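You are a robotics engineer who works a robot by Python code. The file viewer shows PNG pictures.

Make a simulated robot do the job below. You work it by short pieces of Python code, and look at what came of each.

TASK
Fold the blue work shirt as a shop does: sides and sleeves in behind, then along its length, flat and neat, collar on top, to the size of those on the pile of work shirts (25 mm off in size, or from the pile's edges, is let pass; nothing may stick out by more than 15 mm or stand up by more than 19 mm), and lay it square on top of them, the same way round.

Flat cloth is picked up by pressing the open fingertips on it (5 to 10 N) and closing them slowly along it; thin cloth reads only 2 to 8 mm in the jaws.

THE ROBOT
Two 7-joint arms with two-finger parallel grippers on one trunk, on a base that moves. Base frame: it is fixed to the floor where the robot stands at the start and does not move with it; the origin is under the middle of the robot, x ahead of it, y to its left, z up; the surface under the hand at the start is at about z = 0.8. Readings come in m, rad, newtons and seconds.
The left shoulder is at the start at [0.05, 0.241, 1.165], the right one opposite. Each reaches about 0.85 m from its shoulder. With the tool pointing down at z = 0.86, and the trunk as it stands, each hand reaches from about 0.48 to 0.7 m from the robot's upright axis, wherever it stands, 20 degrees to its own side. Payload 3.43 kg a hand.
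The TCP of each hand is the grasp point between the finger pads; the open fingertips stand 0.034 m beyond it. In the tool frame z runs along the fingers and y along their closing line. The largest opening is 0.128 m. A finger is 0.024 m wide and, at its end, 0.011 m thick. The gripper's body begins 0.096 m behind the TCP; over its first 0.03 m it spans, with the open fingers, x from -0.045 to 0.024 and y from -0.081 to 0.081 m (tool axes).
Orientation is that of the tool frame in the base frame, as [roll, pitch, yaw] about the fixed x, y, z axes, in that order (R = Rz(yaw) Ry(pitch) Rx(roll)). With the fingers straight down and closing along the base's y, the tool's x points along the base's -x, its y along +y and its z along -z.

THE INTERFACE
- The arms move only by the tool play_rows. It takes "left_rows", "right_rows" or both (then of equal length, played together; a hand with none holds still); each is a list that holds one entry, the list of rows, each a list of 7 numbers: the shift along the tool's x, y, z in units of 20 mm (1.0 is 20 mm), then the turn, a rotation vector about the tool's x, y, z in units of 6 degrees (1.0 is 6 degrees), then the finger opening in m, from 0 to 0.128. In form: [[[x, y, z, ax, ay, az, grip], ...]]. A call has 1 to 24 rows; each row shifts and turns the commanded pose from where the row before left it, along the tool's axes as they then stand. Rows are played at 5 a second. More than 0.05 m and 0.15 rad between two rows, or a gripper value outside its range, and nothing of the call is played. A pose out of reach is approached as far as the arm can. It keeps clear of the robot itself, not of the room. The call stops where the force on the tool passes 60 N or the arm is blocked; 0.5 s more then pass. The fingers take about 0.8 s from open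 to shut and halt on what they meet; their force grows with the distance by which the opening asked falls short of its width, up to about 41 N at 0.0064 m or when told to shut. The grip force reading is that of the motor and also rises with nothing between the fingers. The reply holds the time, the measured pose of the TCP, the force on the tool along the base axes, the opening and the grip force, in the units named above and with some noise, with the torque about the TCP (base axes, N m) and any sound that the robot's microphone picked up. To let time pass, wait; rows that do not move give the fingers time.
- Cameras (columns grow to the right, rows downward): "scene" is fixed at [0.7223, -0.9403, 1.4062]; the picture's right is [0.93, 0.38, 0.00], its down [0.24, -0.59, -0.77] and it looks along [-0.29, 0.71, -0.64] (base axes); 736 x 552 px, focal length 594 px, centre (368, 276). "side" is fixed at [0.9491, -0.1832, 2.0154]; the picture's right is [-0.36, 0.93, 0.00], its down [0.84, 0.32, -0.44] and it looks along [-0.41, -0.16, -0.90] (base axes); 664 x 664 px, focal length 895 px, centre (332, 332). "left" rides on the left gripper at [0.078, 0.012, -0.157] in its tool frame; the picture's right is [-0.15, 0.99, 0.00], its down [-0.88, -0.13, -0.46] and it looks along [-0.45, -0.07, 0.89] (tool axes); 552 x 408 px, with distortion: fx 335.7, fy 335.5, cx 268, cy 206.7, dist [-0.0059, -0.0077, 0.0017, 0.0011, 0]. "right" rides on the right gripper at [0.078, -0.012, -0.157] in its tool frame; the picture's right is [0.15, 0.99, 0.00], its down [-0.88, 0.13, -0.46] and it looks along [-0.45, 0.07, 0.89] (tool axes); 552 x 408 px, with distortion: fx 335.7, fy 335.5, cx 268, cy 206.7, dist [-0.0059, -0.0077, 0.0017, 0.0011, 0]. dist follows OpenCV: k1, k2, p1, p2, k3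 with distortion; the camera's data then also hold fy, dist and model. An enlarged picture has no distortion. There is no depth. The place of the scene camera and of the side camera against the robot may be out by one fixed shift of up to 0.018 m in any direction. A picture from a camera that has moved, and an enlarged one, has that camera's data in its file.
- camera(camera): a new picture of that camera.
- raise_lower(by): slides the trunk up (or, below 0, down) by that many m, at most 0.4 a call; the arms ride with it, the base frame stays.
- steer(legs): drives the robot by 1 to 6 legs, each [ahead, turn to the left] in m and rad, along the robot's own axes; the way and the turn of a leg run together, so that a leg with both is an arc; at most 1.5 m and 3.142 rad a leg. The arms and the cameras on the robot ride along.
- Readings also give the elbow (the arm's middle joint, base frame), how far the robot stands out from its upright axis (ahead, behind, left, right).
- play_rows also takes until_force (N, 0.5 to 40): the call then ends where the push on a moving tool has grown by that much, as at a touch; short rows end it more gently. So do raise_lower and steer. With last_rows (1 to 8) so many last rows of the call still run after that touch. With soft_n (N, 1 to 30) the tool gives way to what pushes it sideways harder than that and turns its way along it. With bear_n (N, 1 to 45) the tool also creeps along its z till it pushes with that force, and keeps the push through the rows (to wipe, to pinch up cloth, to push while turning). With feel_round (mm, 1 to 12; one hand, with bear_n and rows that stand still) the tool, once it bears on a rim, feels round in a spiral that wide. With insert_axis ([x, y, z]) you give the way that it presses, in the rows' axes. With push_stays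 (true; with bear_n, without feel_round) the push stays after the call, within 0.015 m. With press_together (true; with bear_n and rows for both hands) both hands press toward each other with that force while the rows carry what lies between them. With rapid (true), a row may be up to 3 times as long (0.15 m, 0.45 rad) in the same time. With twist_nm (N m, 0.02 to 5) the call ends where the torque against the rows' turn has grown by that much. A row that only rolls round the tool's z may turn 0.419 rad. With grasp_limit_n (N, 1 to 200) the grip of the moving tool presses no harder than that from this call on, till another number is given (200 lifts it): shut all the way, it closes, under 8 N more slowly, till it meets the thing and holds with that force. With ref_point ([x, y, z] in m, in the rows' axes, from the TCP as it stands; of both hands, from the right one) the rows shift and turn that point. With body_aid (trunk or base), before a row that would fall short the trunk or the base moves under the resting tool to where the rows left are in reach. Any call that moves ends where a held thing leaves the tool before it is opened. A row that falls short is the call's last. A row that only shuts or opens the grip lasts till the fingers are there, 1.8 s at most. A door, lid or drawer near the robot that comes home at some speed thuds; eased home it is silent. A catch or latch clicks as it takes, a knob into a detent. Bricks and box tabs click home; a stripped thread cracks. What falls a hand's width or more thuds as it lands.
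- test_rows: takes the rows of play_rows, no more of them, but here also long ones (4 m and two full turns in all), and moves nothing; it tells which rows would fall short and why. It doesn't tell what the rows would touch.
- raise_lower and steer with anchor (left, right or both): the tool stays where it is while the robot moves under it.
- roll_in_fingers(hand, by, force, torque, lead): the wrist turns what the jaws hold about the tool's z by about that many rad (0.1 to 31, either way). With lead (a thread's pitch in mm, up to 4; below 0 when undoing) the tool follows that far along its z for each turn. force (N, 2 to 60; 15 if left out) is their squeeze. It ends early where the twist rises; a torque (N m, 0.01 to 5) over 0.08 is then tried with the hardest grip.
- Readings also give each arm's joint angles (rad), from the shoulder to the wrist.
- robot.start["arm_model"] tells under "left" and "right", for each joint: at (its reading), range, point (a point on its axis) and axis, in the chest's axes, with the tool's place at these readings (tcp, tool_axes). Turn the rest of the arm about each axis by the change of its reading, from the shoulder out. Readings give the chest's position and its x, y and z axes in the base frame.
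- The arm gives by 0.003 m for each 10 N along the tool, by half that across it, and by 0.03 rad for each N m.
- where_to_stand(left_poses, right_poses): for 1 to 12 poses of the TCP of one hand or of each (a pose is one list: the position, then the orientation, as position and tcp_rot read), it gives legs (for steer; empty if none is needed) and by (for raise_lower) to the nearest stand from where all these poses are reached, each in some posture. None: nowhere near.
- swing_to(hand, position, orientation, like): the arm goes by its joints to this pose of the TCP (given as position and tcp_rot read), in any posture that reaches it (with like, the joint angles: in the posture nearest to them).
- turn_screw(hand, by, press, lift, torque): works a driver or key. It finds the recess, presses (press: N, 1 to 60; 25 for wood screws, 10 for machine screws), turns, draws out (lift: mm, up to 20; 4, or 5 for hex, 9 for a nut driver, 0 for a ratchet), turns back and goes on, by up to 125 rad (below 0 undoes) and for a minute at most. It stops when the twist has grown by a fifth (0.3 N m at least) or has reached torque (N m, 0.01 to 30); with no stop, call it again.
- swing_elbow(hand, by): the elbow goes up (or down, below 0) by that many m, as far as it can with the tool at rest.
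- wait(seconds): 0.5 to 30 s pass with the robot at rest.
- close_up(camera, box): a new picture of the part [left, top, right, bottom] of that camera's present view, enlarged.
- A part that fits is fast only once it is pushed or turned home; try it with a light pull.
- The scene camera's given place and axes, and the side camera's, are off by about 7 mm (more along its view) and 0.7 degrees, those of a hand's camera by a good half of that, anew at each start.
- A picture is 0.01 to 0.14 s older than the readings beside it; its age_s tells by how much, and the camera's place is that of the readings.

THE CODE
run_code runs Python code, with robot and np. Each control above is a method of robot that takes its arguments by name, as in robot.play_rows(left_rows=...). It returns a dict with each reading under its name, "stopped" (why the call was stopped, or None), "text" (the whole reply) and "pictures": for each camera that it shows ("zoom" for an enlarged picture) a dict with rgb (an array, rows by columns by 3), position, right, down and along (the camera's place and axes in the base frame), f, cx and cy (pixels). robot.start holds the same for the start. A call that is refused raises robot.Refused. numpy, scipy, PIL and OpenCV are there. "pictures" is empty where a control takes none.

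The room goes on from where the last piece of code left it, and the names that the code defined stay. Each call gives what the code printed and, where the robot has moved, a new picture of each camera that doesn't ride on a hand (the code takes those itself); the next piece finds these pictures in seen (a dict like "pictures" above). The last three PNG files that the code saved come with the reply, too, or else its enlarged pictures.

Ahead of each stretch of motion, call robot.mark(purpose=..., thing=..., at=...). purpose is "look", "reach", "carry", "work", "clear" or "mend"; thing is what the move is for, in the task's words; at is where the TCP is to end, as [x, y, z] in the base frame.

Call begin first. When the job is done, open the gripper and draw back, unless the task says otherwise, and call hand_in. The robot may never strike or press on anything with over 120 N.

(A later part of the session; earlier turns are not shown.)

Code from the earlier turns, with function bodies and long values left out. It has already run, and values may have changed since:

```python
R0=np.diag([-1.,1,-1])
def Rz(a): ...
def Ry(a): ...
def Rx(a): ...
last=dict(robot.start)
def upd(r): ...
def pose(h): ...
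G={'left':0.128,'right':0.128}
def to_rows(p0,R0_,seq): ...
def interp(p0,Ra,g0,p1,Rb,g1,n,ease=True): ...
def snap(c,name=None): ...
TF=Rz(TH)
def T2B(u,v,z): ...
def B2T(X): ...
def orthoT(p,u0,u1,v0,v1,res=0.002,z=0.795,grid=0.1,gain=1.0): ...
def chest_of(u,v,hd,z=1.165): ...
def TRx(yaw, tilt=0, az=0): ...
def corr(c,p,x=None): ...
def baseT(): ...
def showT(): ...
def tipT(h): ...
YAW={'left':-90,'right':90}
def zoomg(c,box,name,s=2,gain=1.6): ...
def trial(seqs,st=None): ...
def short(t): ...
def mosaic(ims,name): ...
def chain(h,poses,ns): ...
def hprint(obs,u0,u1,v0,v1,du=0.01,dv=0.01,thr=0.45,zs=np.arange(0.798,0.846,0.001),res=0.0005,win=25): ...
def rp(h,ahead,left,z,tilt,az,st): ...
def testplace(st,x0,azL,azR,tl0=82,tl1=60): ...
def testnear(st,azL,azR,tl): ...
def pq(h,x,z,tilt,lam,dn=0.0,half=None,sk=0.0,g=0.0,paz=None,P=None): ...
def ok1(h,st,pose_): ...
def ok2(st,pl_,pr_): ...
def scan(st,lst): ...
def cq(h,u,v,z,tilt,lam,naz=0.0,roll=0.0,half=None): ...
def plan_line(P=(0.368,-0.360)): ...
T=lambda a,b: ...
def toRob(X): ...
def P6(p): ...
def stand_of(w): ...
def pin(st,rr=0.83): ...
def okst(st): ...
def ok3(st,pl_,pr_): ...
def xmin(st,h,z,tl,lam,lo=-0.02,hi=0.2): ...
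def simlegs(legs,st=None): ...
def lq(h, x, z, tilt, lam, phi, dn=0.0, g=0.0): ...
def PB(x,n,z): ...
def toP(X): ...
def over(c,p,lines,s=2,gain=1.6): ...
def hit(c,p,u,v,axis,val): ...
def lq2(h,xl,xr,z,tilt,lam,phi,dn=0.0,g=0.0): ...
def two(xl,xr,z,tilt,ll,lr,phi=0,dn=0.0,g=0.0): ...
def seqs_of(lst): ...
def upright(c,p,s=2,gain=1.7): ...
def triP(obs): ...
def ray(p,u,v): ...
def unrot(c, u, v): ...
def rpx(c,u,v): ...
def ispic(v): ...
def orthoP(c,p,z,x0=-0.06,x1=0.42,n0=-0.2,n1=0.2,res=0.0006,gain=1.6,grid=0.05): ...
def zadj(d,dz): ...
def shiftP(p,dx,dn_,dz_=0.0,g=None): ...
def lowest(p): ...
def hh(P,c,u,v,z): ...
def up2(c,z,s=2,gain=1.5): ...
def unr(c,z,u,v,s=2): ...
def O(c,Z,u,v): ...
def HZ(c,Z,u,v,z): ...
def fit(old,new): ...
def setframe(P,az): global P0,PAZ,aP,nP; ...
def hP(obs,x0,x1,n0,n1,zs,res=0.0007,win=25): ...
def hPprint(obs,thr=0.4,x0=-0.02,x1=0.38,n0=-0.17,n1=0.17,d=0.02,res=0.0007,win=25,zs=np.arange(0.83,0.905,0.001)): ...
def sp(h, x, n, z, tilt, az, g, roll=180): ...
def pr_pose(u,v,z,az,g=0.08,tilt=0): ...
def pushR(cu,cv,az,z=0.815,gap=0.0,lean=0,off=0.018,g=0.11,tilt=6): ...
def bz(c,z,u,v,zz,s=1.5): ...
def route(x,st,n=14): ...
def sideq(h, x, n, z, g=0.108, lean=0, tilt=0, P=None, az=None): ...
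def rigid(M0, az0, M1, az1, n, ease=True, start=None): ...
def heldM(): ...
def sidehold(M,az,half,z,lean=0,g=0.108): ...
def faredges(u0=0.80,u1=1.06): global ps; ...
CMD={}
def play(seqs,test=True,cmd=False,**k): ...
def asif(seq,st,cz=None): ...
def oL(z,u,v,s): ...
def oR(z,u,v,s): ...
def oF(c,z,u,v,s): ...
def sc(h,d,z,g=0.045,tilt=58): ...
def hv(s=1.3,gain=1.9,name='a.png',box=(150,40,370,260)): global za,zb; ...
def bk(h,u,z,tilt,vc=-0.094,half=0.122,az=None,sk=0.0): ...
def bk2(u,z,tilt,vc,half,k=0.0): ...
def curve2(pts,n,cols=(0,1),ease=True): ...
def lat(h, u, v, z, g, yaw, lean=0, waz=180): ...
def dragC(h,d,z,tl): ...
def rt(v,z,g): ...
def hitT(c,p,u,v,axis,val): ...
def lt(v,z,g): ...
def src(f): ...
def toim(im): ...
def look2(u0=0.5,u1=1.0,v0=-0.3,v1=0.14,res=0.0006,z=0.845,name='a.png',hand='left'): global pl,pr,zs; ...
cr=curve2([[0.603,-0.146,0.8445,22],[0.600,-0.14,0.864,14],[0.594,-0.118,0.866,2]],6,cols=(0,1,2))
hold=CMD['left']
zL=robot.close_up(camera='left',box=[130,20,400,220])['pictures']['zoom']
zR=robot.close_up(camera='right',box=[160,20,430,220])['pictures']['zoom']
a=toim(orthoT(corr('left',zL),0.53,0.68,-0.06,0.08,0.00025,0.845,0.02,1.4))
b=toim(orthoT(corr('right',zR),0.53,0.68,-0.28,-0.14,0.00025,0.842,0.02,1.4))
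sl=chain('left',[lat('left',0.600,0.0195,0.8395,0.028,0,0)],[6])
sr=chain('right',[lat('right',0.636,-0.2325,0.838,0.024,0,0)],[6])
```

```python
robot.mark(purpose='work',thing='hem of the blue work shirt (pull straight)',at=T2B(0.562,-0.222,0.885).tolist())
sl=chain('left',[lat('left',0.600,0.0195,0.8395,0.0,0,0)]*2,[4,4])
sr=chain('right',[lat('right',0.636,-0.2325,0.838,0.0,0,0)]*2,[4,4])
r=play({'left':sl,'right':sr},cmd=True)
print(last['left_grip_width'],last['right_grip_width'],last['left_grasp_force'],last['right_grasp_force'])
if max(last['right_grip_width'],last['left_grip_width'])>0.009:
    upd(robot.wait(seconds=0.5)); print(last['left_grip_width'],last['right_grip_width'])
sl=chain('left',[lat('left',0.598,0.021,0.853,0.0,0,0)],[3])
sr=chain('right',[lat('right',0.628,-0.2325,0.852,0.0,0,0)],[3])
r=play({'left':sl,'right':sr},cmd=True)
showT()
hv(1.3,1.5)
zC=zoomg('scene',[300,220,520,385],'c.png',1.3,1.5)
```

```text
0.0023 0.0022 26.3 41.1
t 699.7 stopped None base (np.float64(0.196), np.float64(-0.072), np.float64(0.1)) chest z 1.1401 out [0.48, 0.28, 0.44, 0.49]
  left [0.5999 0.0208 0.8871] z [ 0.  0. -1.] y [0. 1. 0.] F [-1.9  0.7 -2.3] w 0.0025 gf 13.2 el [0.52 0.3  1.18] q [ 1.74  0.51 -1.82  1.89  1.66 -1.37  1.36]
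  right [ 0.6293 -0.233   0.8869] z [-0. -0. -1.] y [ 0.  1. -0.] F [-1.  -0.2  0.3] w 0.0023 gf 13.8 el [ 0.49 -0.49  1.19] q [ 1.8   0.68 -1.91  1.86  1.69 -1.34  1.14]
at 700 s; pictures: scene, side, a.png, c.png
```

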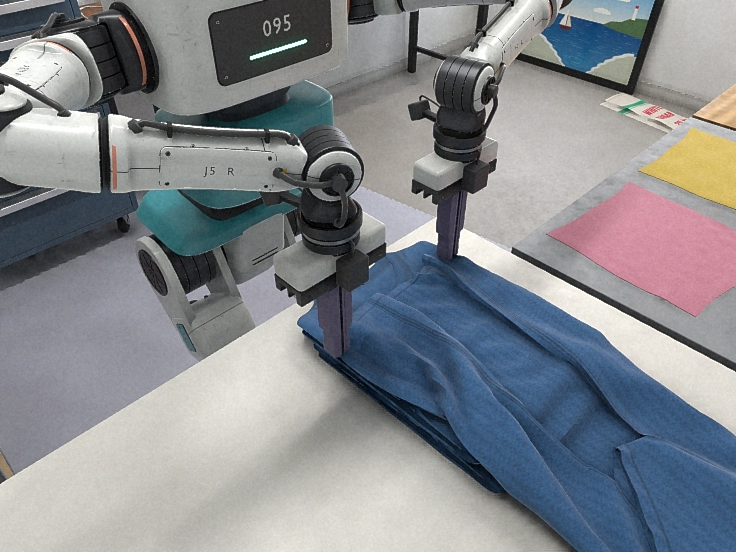

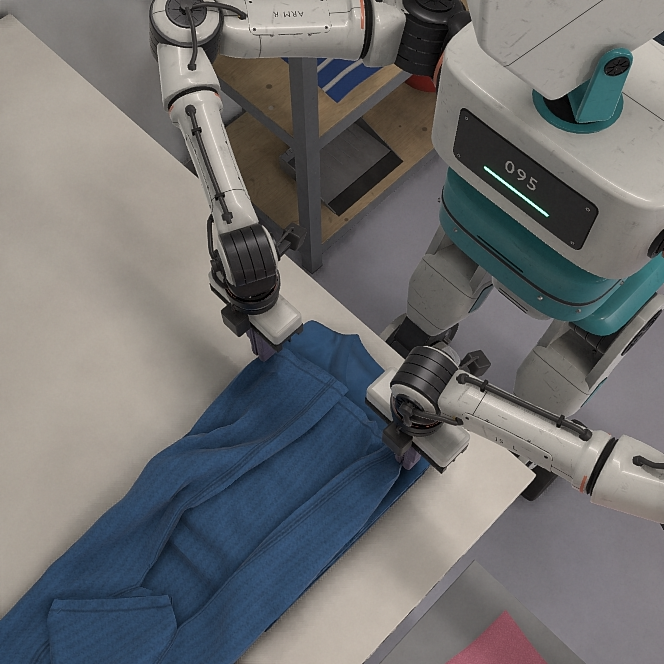

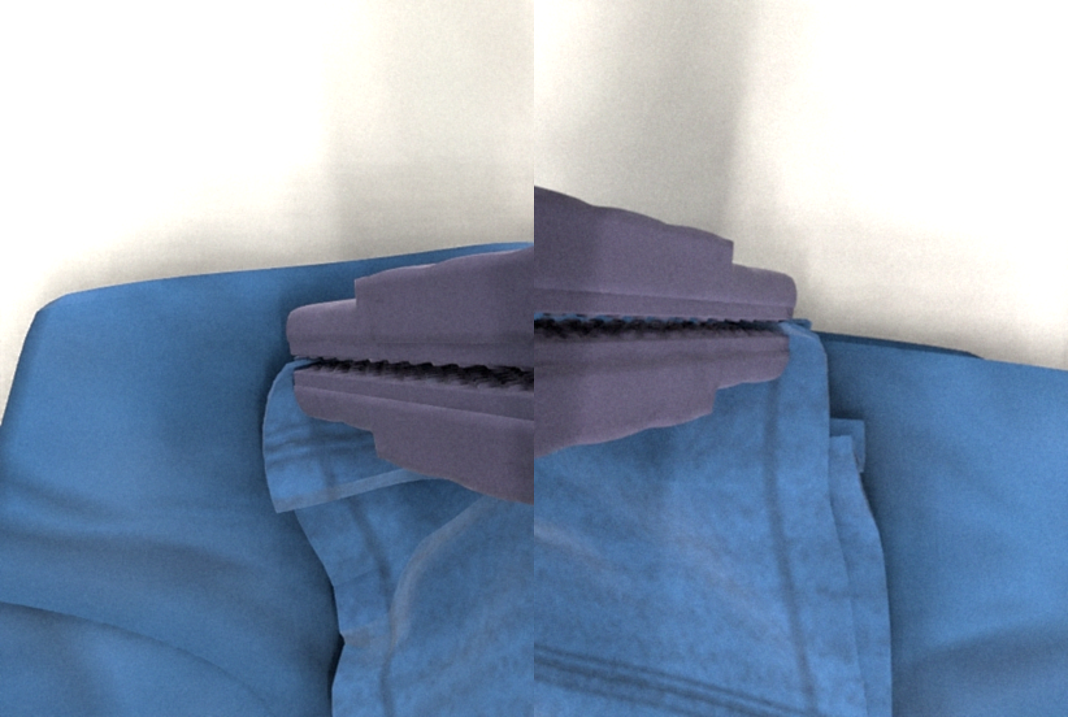

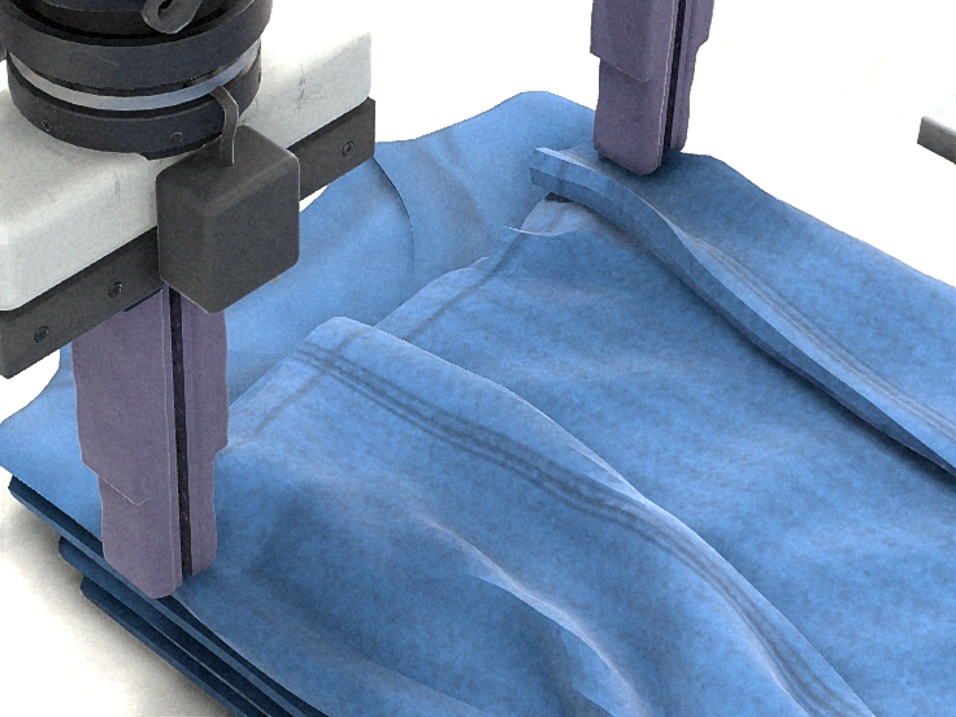

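```python
sl=chain('left',[lat('left',0.575,0.033,0.852,0.0,0,0)],[7])
sr=chain('right',[lat('right',0.578,-0.229,0.851,0.0,0,0)],[7])
r=play({'left':sl,'right':sr},cmd=True)
showT()
look2(u1=1.1,hand=None)
zc=zoomg('scene',[270,200,736,552],'c.png',1.5,1.5)
pl=snap('left'); pr=snap('right')
a=toim(orthoT(corr('left',pl),0.49,0.68,-0.12,0.08,0.0003,0.843,0.02,1.4))
b=toim(orthoT(corr('right',pr),0.49,0.68,-0.27,-0.07,0.0003,0.843,0.02,1.4))
mosaic([a,b],'b.png')
```

```text
t 701.6 stopped None base (np.float64(0.196), np.float64(-0.072), np.float64(0.1)) chest z 1.1385 out [0.43, 0.28, 0.45, 0.5]
  left [0.5767 0.0329 0.8856] z [ 0.  0. -1.] y [0. 1. 0.] F [-2.3  2.5  0.4] w 0.0025 gf 13.1 el [0.51 0.32 1.18] q [ 1.75  0.56 -1.82  2.    1.64 -1.37  1.41]
  right [ 0.5792 -0.2286  0.8858] z [ 0. -0. -1.] y [ 0.  1. -0.] F [0.5 0.9 0.6] w 0.0023 gf 13.3 el [ 0.48 -0.5   1.2 ] q [ 1.84  0.72 -1.94  2.06  1.66 -1.31  1.29]
at 702 s; pictures: scene, side, a.png, c.png, b.png
```

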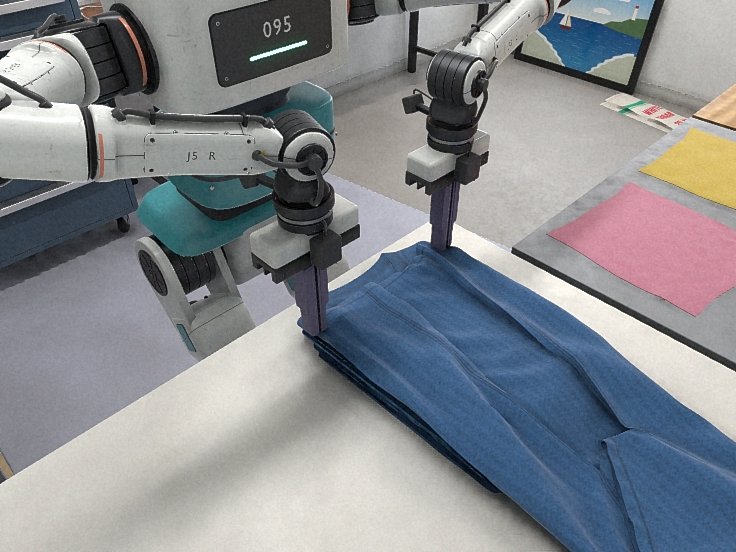

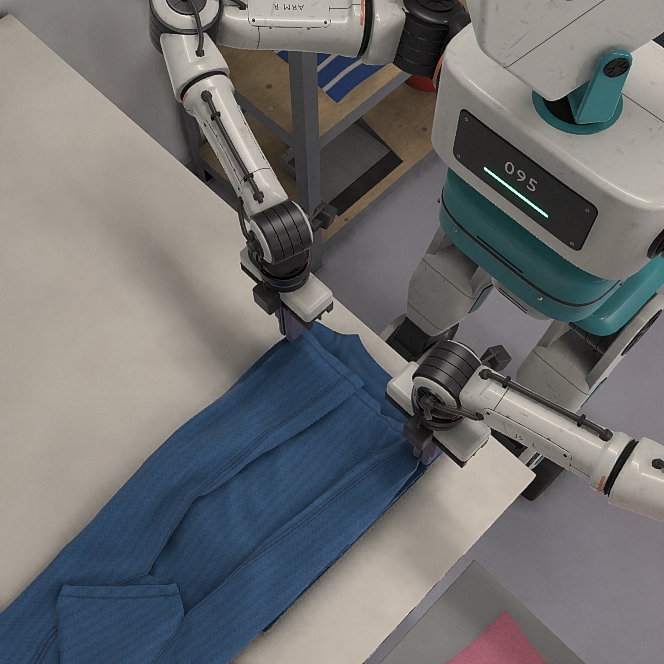

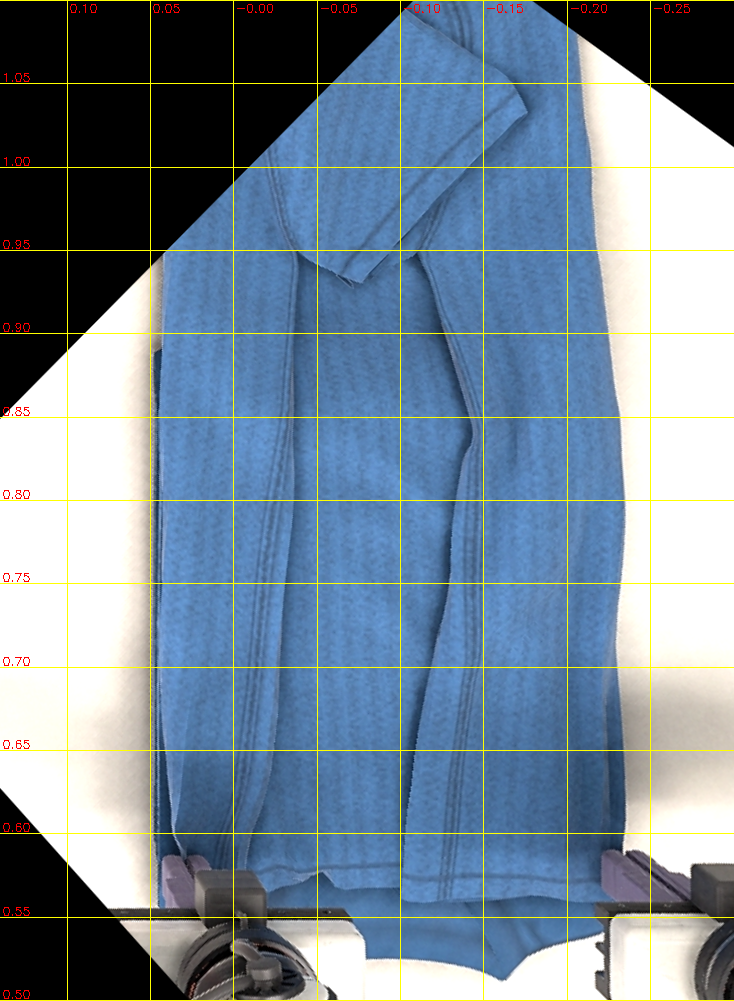

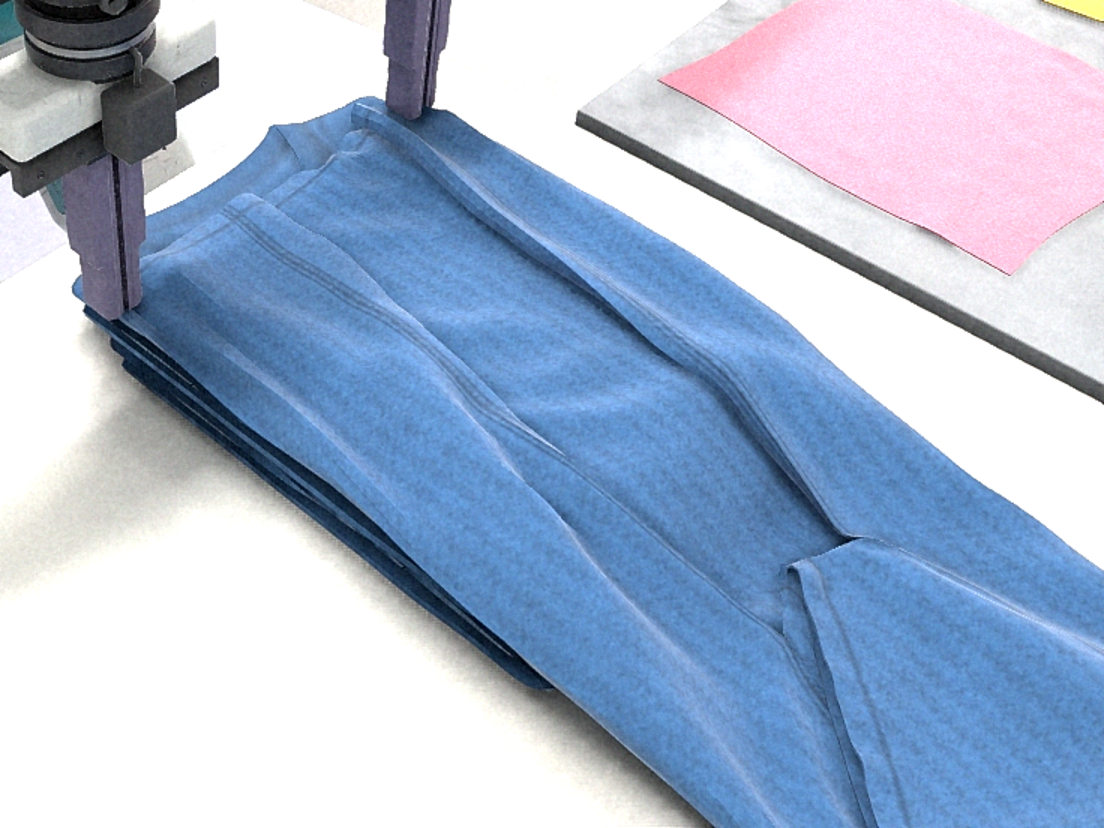

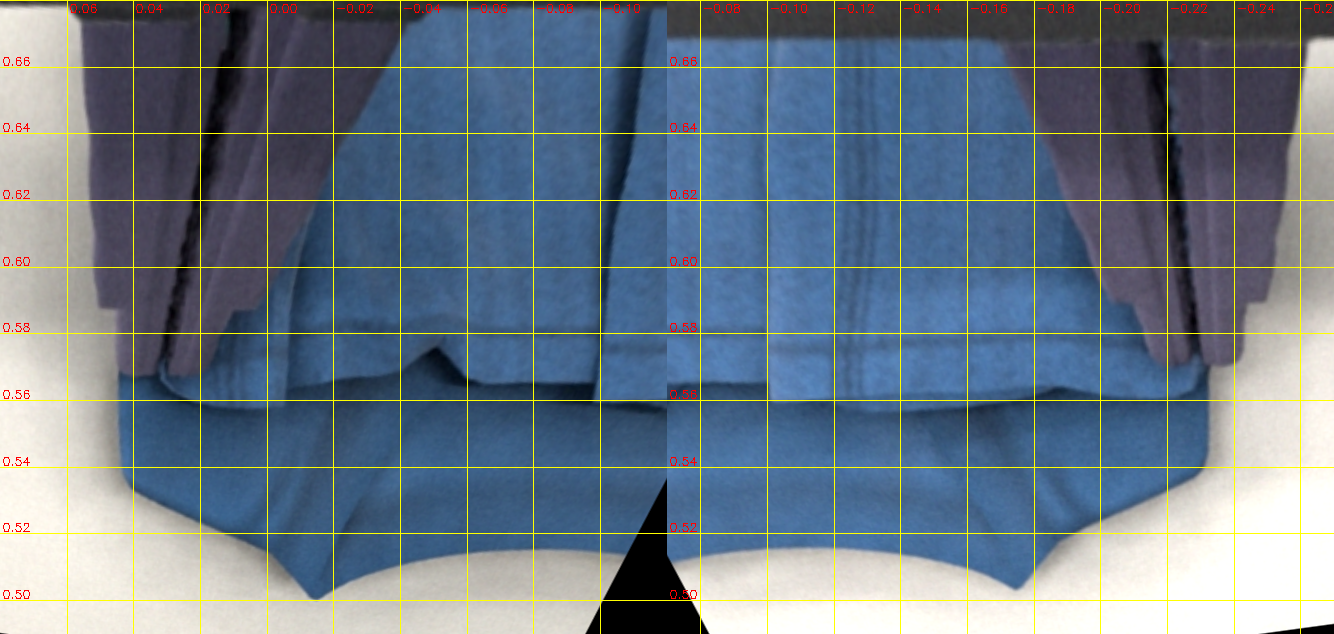

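```python
robot.mark(purpose='clear',thing='hem of the blue work shirt',at=T2B(0.575,-0.229,0.93).tolist())
sl=chain('left',[lat('left',0.572,0.036,0.848,0.0,0,0),lat('left',0.572,0.036,0.848,0.018,0,0),lat('left',0.575,0.036,0.895,0.03,0,0)],[2,4,3])
sr=chain('right',[lat('right',0.575,-0.229,0.847,0.0,0,0),lat('right',0.575,-0.229,0.847,0.018,0,0),lat('right',0.578,-0.229,0.895,0.03,0,0)],[2,4,3])
r=play({'left':sl,'right':sr},cmd=True)
showT()
look2(u1=1.1,hand=None)
zc=zoomg('scene',[270,200,736,552],'c.png',1.5,1.5)
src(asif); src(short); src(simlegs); print(YAW)
```

```text
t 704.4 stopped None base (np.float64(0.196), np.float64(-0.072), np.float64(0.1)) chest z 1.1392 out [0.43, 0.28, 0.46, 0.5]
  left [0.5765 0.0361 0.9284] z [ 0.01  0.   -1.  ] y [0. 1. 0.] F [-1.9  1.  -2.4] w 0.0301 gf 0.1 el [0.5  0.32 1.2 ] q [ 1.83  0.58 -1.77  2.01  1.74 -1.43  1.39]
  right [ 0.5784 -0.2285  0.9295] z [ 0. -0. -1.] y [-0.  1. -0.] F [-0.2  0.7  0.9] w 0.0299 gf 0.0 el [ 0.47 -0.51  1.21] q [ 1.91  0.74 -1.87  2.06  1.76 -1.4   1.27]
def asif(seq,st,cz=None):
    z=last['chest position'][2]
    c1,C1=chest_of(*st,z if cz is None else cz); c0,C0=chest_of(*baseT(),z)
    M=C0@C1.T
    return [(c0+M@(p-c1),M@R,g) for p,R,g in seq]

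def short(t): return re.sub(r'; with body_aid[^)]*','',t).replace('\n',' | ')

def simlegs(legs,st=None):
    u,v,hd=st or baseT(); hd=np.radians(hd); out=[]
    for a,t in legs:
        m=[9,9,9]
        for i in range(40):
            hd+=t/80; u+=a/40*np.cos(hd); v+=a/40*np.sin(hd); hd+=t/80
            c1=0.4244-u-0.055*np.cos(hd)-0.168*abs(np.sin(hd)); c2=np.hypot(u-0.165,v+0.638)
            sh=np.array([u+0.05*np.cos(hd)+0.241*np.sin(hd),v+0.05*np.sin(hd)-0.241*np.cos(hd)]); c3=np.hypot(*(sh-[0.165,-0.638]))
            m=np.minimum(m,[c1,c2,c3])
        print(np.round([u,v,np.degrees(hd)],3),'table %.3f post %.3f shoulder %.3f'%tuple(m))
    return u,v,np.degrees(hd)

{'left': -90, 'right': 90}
at 704 s; pictures: scene, side, a.png, c.png
```

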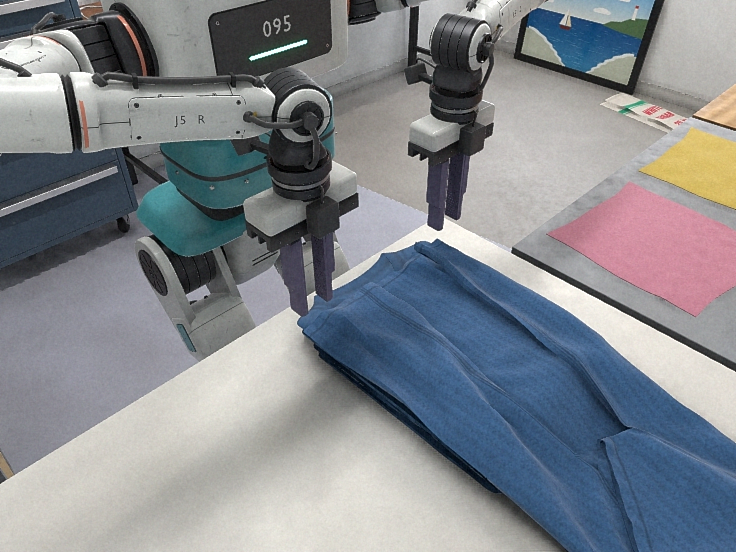

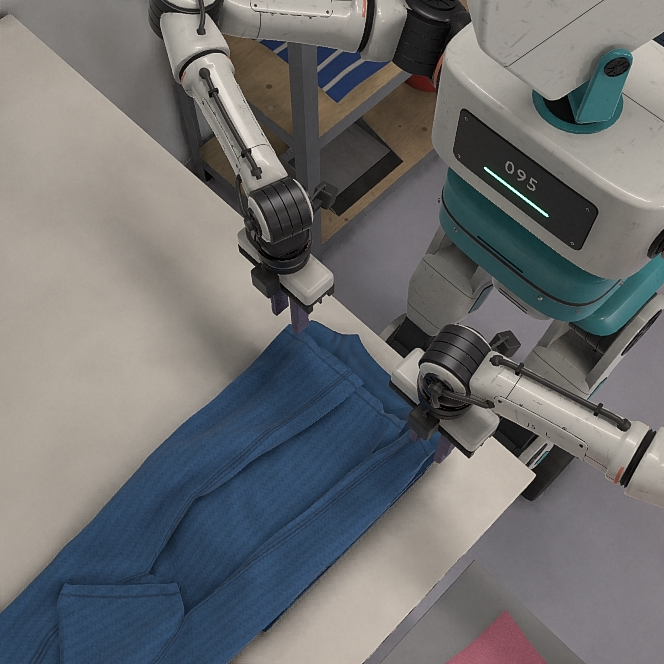

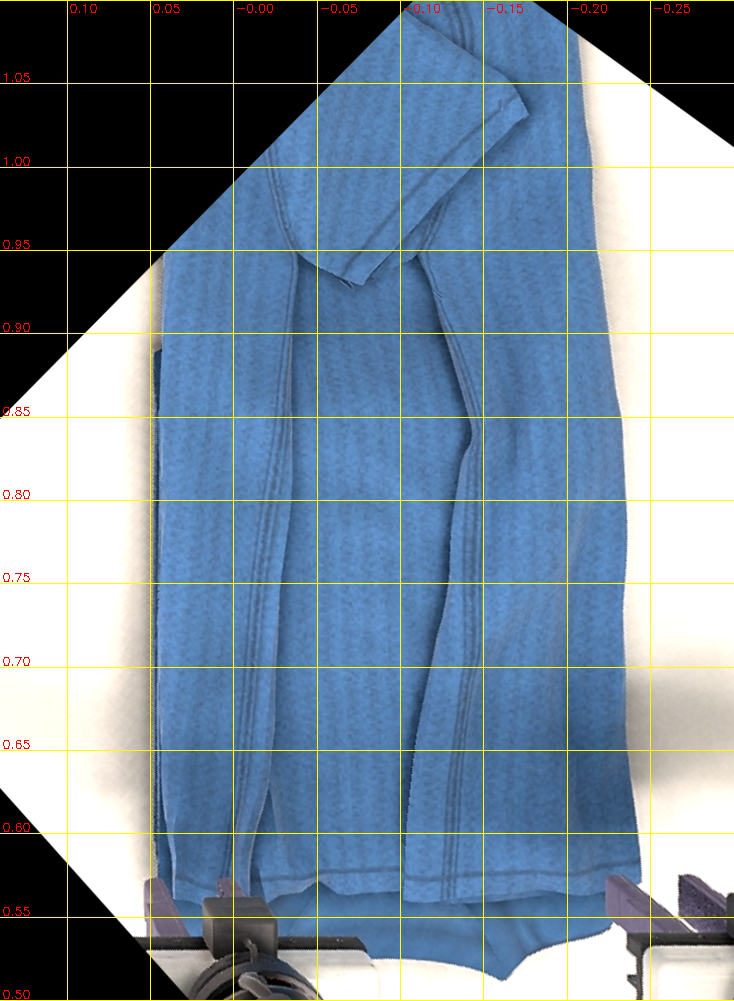

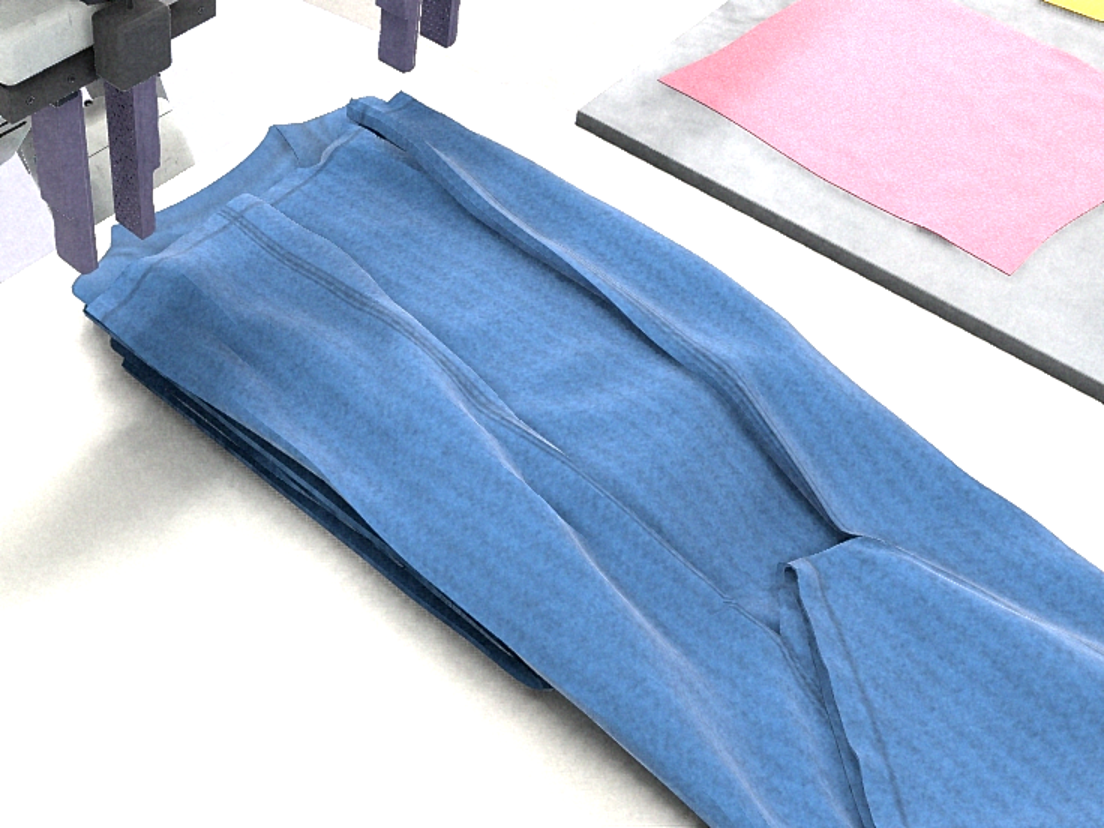

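```python
pl=snap('left'); pr=snap('right')
zL=robot.close_up(camera='left',box=[100,40,400,260])['pictures']['zoom']
zR=robot.close_up(camera='right',box=[160,40,460,260])['pictures']['zoom']
a=toim(orthoT(corr('left',zL),0.49,0.68,-0.12,0.08,0.0003,0.843,0.02,1.4))
b=toim(orthoT(corr('right',zR),0.49,0.68,-0.27,-0.07,0.0003,0.84,0.02,1.4))
mosaic([a,b],'b.png')
zs=robot.close_up(camera='side',box=[100,300,460,660])['pictures']['zoom']
zc=robot.close_up(camera='scene',box=[280,220,720,550])['pictures']['zoom']
_=hprint([('side',zs),('scene',zc)],0.55,1.06,-0.25,0.06,du=0.02,dv=0.01,zs=np.arange(0.798,0.88,0.001),res=0.001,win=17,thr=0.35)
```

```text
50   40   30   20   10   -0  -10  -20  -30  -40  -50  -60  -70  -80  -90 -100 -110 -120 -130 -140 -150 -160 -170 -180 -190 -200 -210 -220 -230 -240
1.040    .    .    .    .    .    .   63   79   69   54   48   39   33   25    .    .    .    .    .    .    .    .    .    .    .    .    .    .    .    .
1.020    .    .    .    .   79   79   79   79   75   65   55   62   28   11   22    6   31    .    .    .    .    .    .    .   -2    .    .    .    .    .
1.000    .    .    .    .    .    .   46   24   79   79   21   72   70   36   20    7    7    6    5    5    .    .   24   40    .    .   -2    .    .    .
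0.980    .    .    .   -2    .   53   77   64   42   16   42   72   71    8    7    6    5    6    6    4    3   -2    8   76    .   28    .    .   -2    2
0.960    .    .   10   12   -2   69   33   43   16   16   16    0    9    6    6    7    8    7    4    5   19    9   57   54    2    .    .    .    .    .
0.940    .    3   25   62   73   74   79   21    7   13   15   16   54   12   11    9    7   28   11   35   46   36   35   35    2   37    4   16    .    .
0.920   13   13   26   38   66   32   67   28   14   12   11   11   12   44    1    0   24   21    4    .   44   17    2   43    8   79    8    3   38   10
0.900   16   17   29   40    1   43   53   22   25   19   17    .    .    .    .   76    3   25   27   14   67    .    4    .   15    0   66   66   20   15
0.880   20   79   43   54   24   22   50   32   29   27   25   23   35    .    .   -2   -2   10   37   38   74   75   12   70   49   20    2   67   53   16
0.860   25   79   48   21   32   44   44   11   38   36    .   23   23   72   79    7   22   19   45   45   75   45   46   28   26   40   50   69   55   24
0.840   30   79   51   46   79   45   47   49   78   43   42    6   53   52   41   74   52   52   52   20   21   50   26   27   31   16   13   11   59   27
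0.820   34   79    4   61   56   54    1   14   45   44   41   20    7   52   42   42   -1   23   59   19   19   32   53    8   32   59   67   13   58   29
0.800   37   79   -2   23   58   69   70   62   47   47   40   74   40   40   40   41   42   44   46   20   20   63   14   64   33   18   28   72   32   30
0.780   27   79   61   12   34   44   71   61   50   49   51   41   42   51    8   41   40   49   25   26   77   43   66   21    6   18   69   71    7   30
0.760   30   79   61   25   34   44    1   73   52   48   39   29   40   40   40   40   30   51   36   54   -2   64   10   35   33   45   44   71   39   26
0.740   32   79   58    1   24   57   13   54   17   77   39   40    4   62   42   63   34   14   40   38   30   65   40   23    6   43   43    9   38   23
0.720   56   79   25   64   27   57    9   55   15   78   28   40   41   41   42   42   52   51   39   40   63   -2   55   55   52   54   42    7   19   23
0.700   22   22   54   50   59   48   31   55   46   15   40   41   41   41   41   14   14   37   60   59   54   54   55   55   54   54   43    4   18   24
0.680   25   26   62   62   48    4   31   -2   47   40   40   40   40   40   40   32   49   75   57   42   10   50   42   54   72   44    3   50   79   41
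0.660   30    2   60   52   49    0   60   49   49   40   41   41   41   41    8   49   49   53   54   51   47   67   12   52   62   46   47   51   77   26
0.640   31   20   57   51   45   -2   64   18   53   40   41   41   41   41   53   49   50   51   50   48   27   46   69   23    0   49   49    1   73   30
0.620   38   37   55   75   49   -2   55   36   36   40   40   40   40   72    9   22   48   47   46   45   45   46   26   24    1   59   47   -1   19   79
0.600   39   41   53   49   20   35   35   54   51   41   41   41   41   41    7   44   44   46   46   45   46   60   16   16   60   41   -2   -2   -2   34
0.580   38   -2   -2   48   17   18   53   53   53   14   58   45   43   43   44   44   45   47   46   47   49   51   53   54   74   56   60   47    .    0
0.560   37   37    7   72   -2   13    5    6   70   49   43   42   40   40   40   43   45   47   46   46   53   41   44   49   51   11   42   45   48   78
at 704 s; pictures: b.png
```

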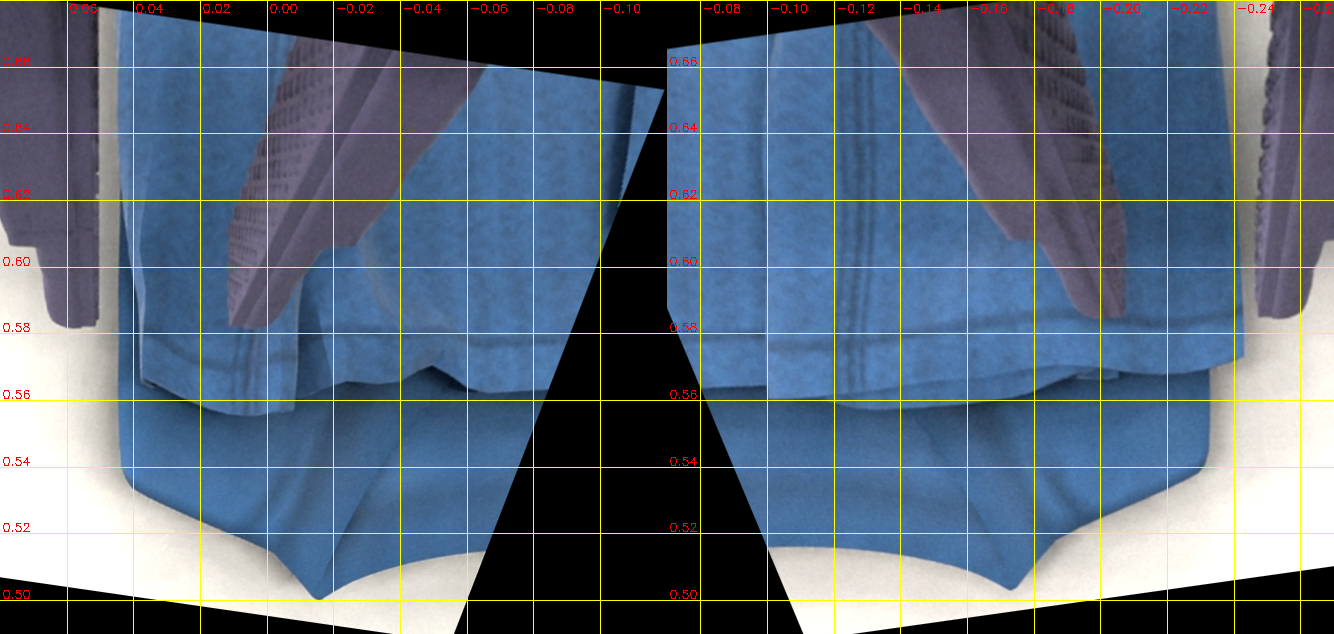

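```python
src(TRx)
st=(0.365,-0.08,0)
def ori(h,lu,lv):
    # wrist leaning lu toward robot and lv outward; closing along u
    s=1 if h=='left' else -1
    return TF@Rx(-s*lv)@Ry(-lu)@Rz(YAW[h])@R0
def op(h,u,v,z,g,lu=0,lv=0,dy=0):
    s=1 if h=='left' else -1
    R=TF@Rx(-s*lv)@Ry(-lu)@Rz(YAW[h]+dy)@R0
    return TF@np.array([u,v,z])-0.034*R[:,2],R,g
for h in('left','right'):
    p,R,g=op(h,1,0,0.8,0,10,10); print(h,(TF.T@R).round(2))
for cz in (1.10,1.14):
  for lu,lv in((0,0),(0,10),(5,10),(10,10),(15,10)):
    out=[]
    for h,v in(('left',-0.005),('right',-0.17)):
        best=None
        for u in np.arange(0.98,1.10,0.01):
            s=[op(h,0.9,v,0.9,0.04,lu,lv),op(h,u,v,0.803,0.04,lu,lv)]
            t=robot.test_rows(**{h+'_rows':[to_rows(*pose(h),asif(s,st,cz))]})['text']
            if t.startswith('every'): best=u
            else: break
        out.append(None if best is None else round(best,3))
    print(cz,lu,lv,out)
```

```text
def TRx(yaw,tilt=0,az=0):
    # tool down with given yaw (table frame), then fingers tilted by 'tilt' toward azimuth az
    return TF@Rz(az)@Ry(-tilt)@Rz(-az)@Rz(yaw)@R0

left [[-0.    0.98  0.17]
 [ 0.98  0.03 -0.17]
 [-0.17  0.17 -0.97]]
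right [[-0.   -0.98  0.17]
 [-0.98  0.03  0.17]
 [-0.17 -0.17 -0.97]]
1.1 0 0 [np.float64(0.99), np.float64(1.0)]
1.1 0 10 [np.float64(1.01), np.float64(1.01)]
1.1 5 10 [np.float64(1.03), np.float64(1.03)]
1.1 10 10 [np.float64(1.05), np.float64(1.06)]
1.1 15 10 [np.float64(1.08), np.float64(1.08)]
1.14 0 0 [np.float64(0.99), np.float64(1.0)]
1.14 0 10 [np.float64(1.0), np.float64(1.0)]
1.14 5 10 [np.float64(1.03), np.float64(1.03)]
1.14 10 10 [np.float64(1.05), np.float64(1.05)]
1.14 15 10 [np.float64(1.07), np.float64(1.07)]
at 704 s; pictures: scene, side
```

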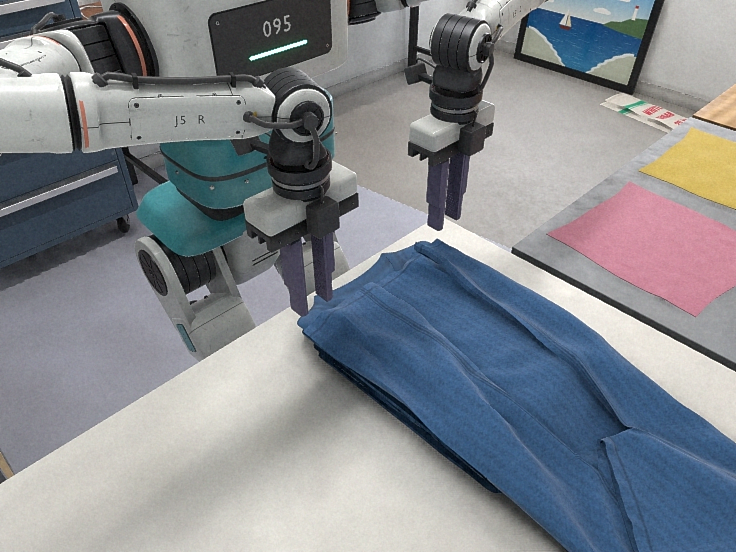

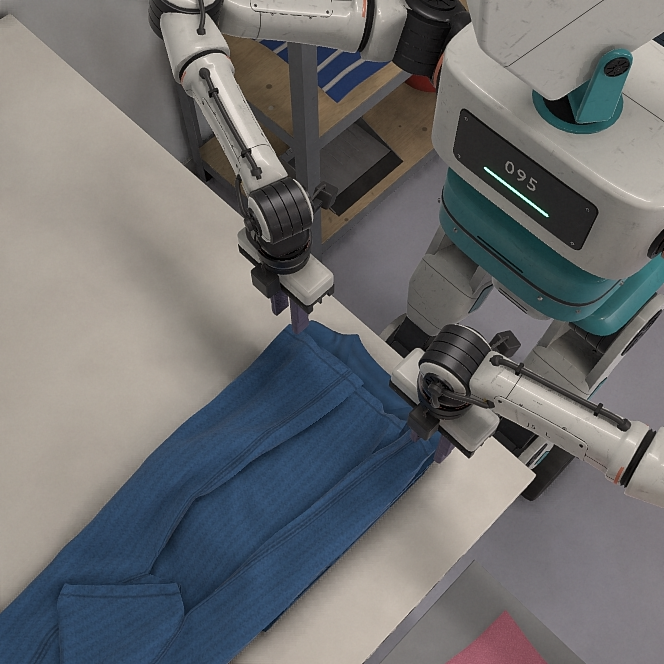

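```python
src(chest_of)
print(last['robot x, y, heading'],B2T(last['chest position']).round(4), B2T(chest_of(*baseT(),last['chest position'][2])[0]).round(4))
robot.mark(purpose='reach',thing='top half of the blue work shirt',at=T2B(1.02,-0.005,0.97).tolist())
sl=chain('left',[op('left',0.85,0.0,0.935,0.04,8,8)],[16])
sr=chain('right',[op('right',0.85,-0.172,0.935,0.04,8,8)],[16])
print(trial({'left':sl,'right':sr}))
```

```text
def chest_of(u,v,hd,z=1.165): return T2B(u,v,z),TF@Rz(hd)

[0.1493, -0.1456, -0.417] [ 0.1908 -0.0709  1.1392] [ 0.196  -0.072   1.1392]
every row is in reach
at 704 s; pictures: scene, side
```

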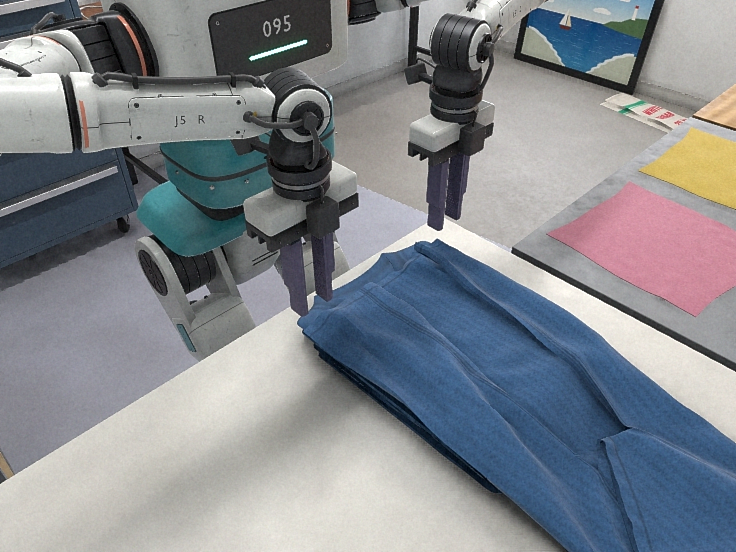

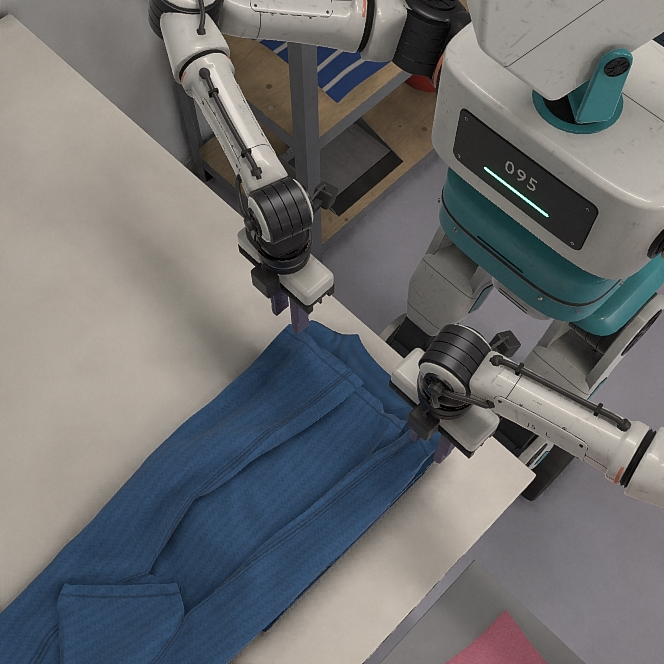

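```python
r=play({'left':sl,'right':sr},cmd=True)
upd(robot.steer(legs=[[0.17,0.0]]))
for h in('left','right'): CMD[h]=(*pose(h),G[h])
showT(); print(B2T(last['chest position']).round(4),tipT('left'),tipT('right'))
pl=snap('left'); pr=snap('right')
a=toim(orthoT(corr('left',pl),0.88,1.28,-0.27,0.10,0.0005,0.808,0.05,1.4))
b=toim(orthoT(corr('right',pr),0.88,1.28,-0.27,0.10,0.0005,0.808,0.05,1.4))
mosaic([a,b],'a.png')
mosaic([np.array(up2('left',pl,1.3,1.4)),np.array(up2('right',pr,1.3,1.4))],'b.png')
```

```text
t 710.1 stopped None base (np.float64(0.363), np.float64(-0.074), np.float64(0.1)) chest z 1.1393 out [0.71, 0.28, 0.31, 0.34]
  left [1.0182 0.0049 0.9686] z [ 0.14 -0.14 -0.98] y [0.99 0.02 0.14] F [-0.6  1.4  1.5] w 0.0391 gf 0.1 el [0.72 0.18 1.18] q [ 1.69  0.09 -1.61  0.65  1.7  -1.45 -1.  ]
  right [ 1.0177 -0.1764  0.9693] z [ 0.14  0.13 -0.98] y [-0.99  0.02 -0.14] F [-0.3 -0.3  1.8] w 0.0389 gf 0.0 el [ 0.72 -0.35  1.18] q [ 1.71  0.18 -1.66  0.74  1.74 -1.44 -1.  ]
[ 0.3627 -0.0708  1.1393] [1.02312692e+00 1.99708306e-04 9.35279151e-01] [ 1.02258279 -0.17195312  0.93594229]
at 710 s; pictures: scene, side, a.png, b.png
```

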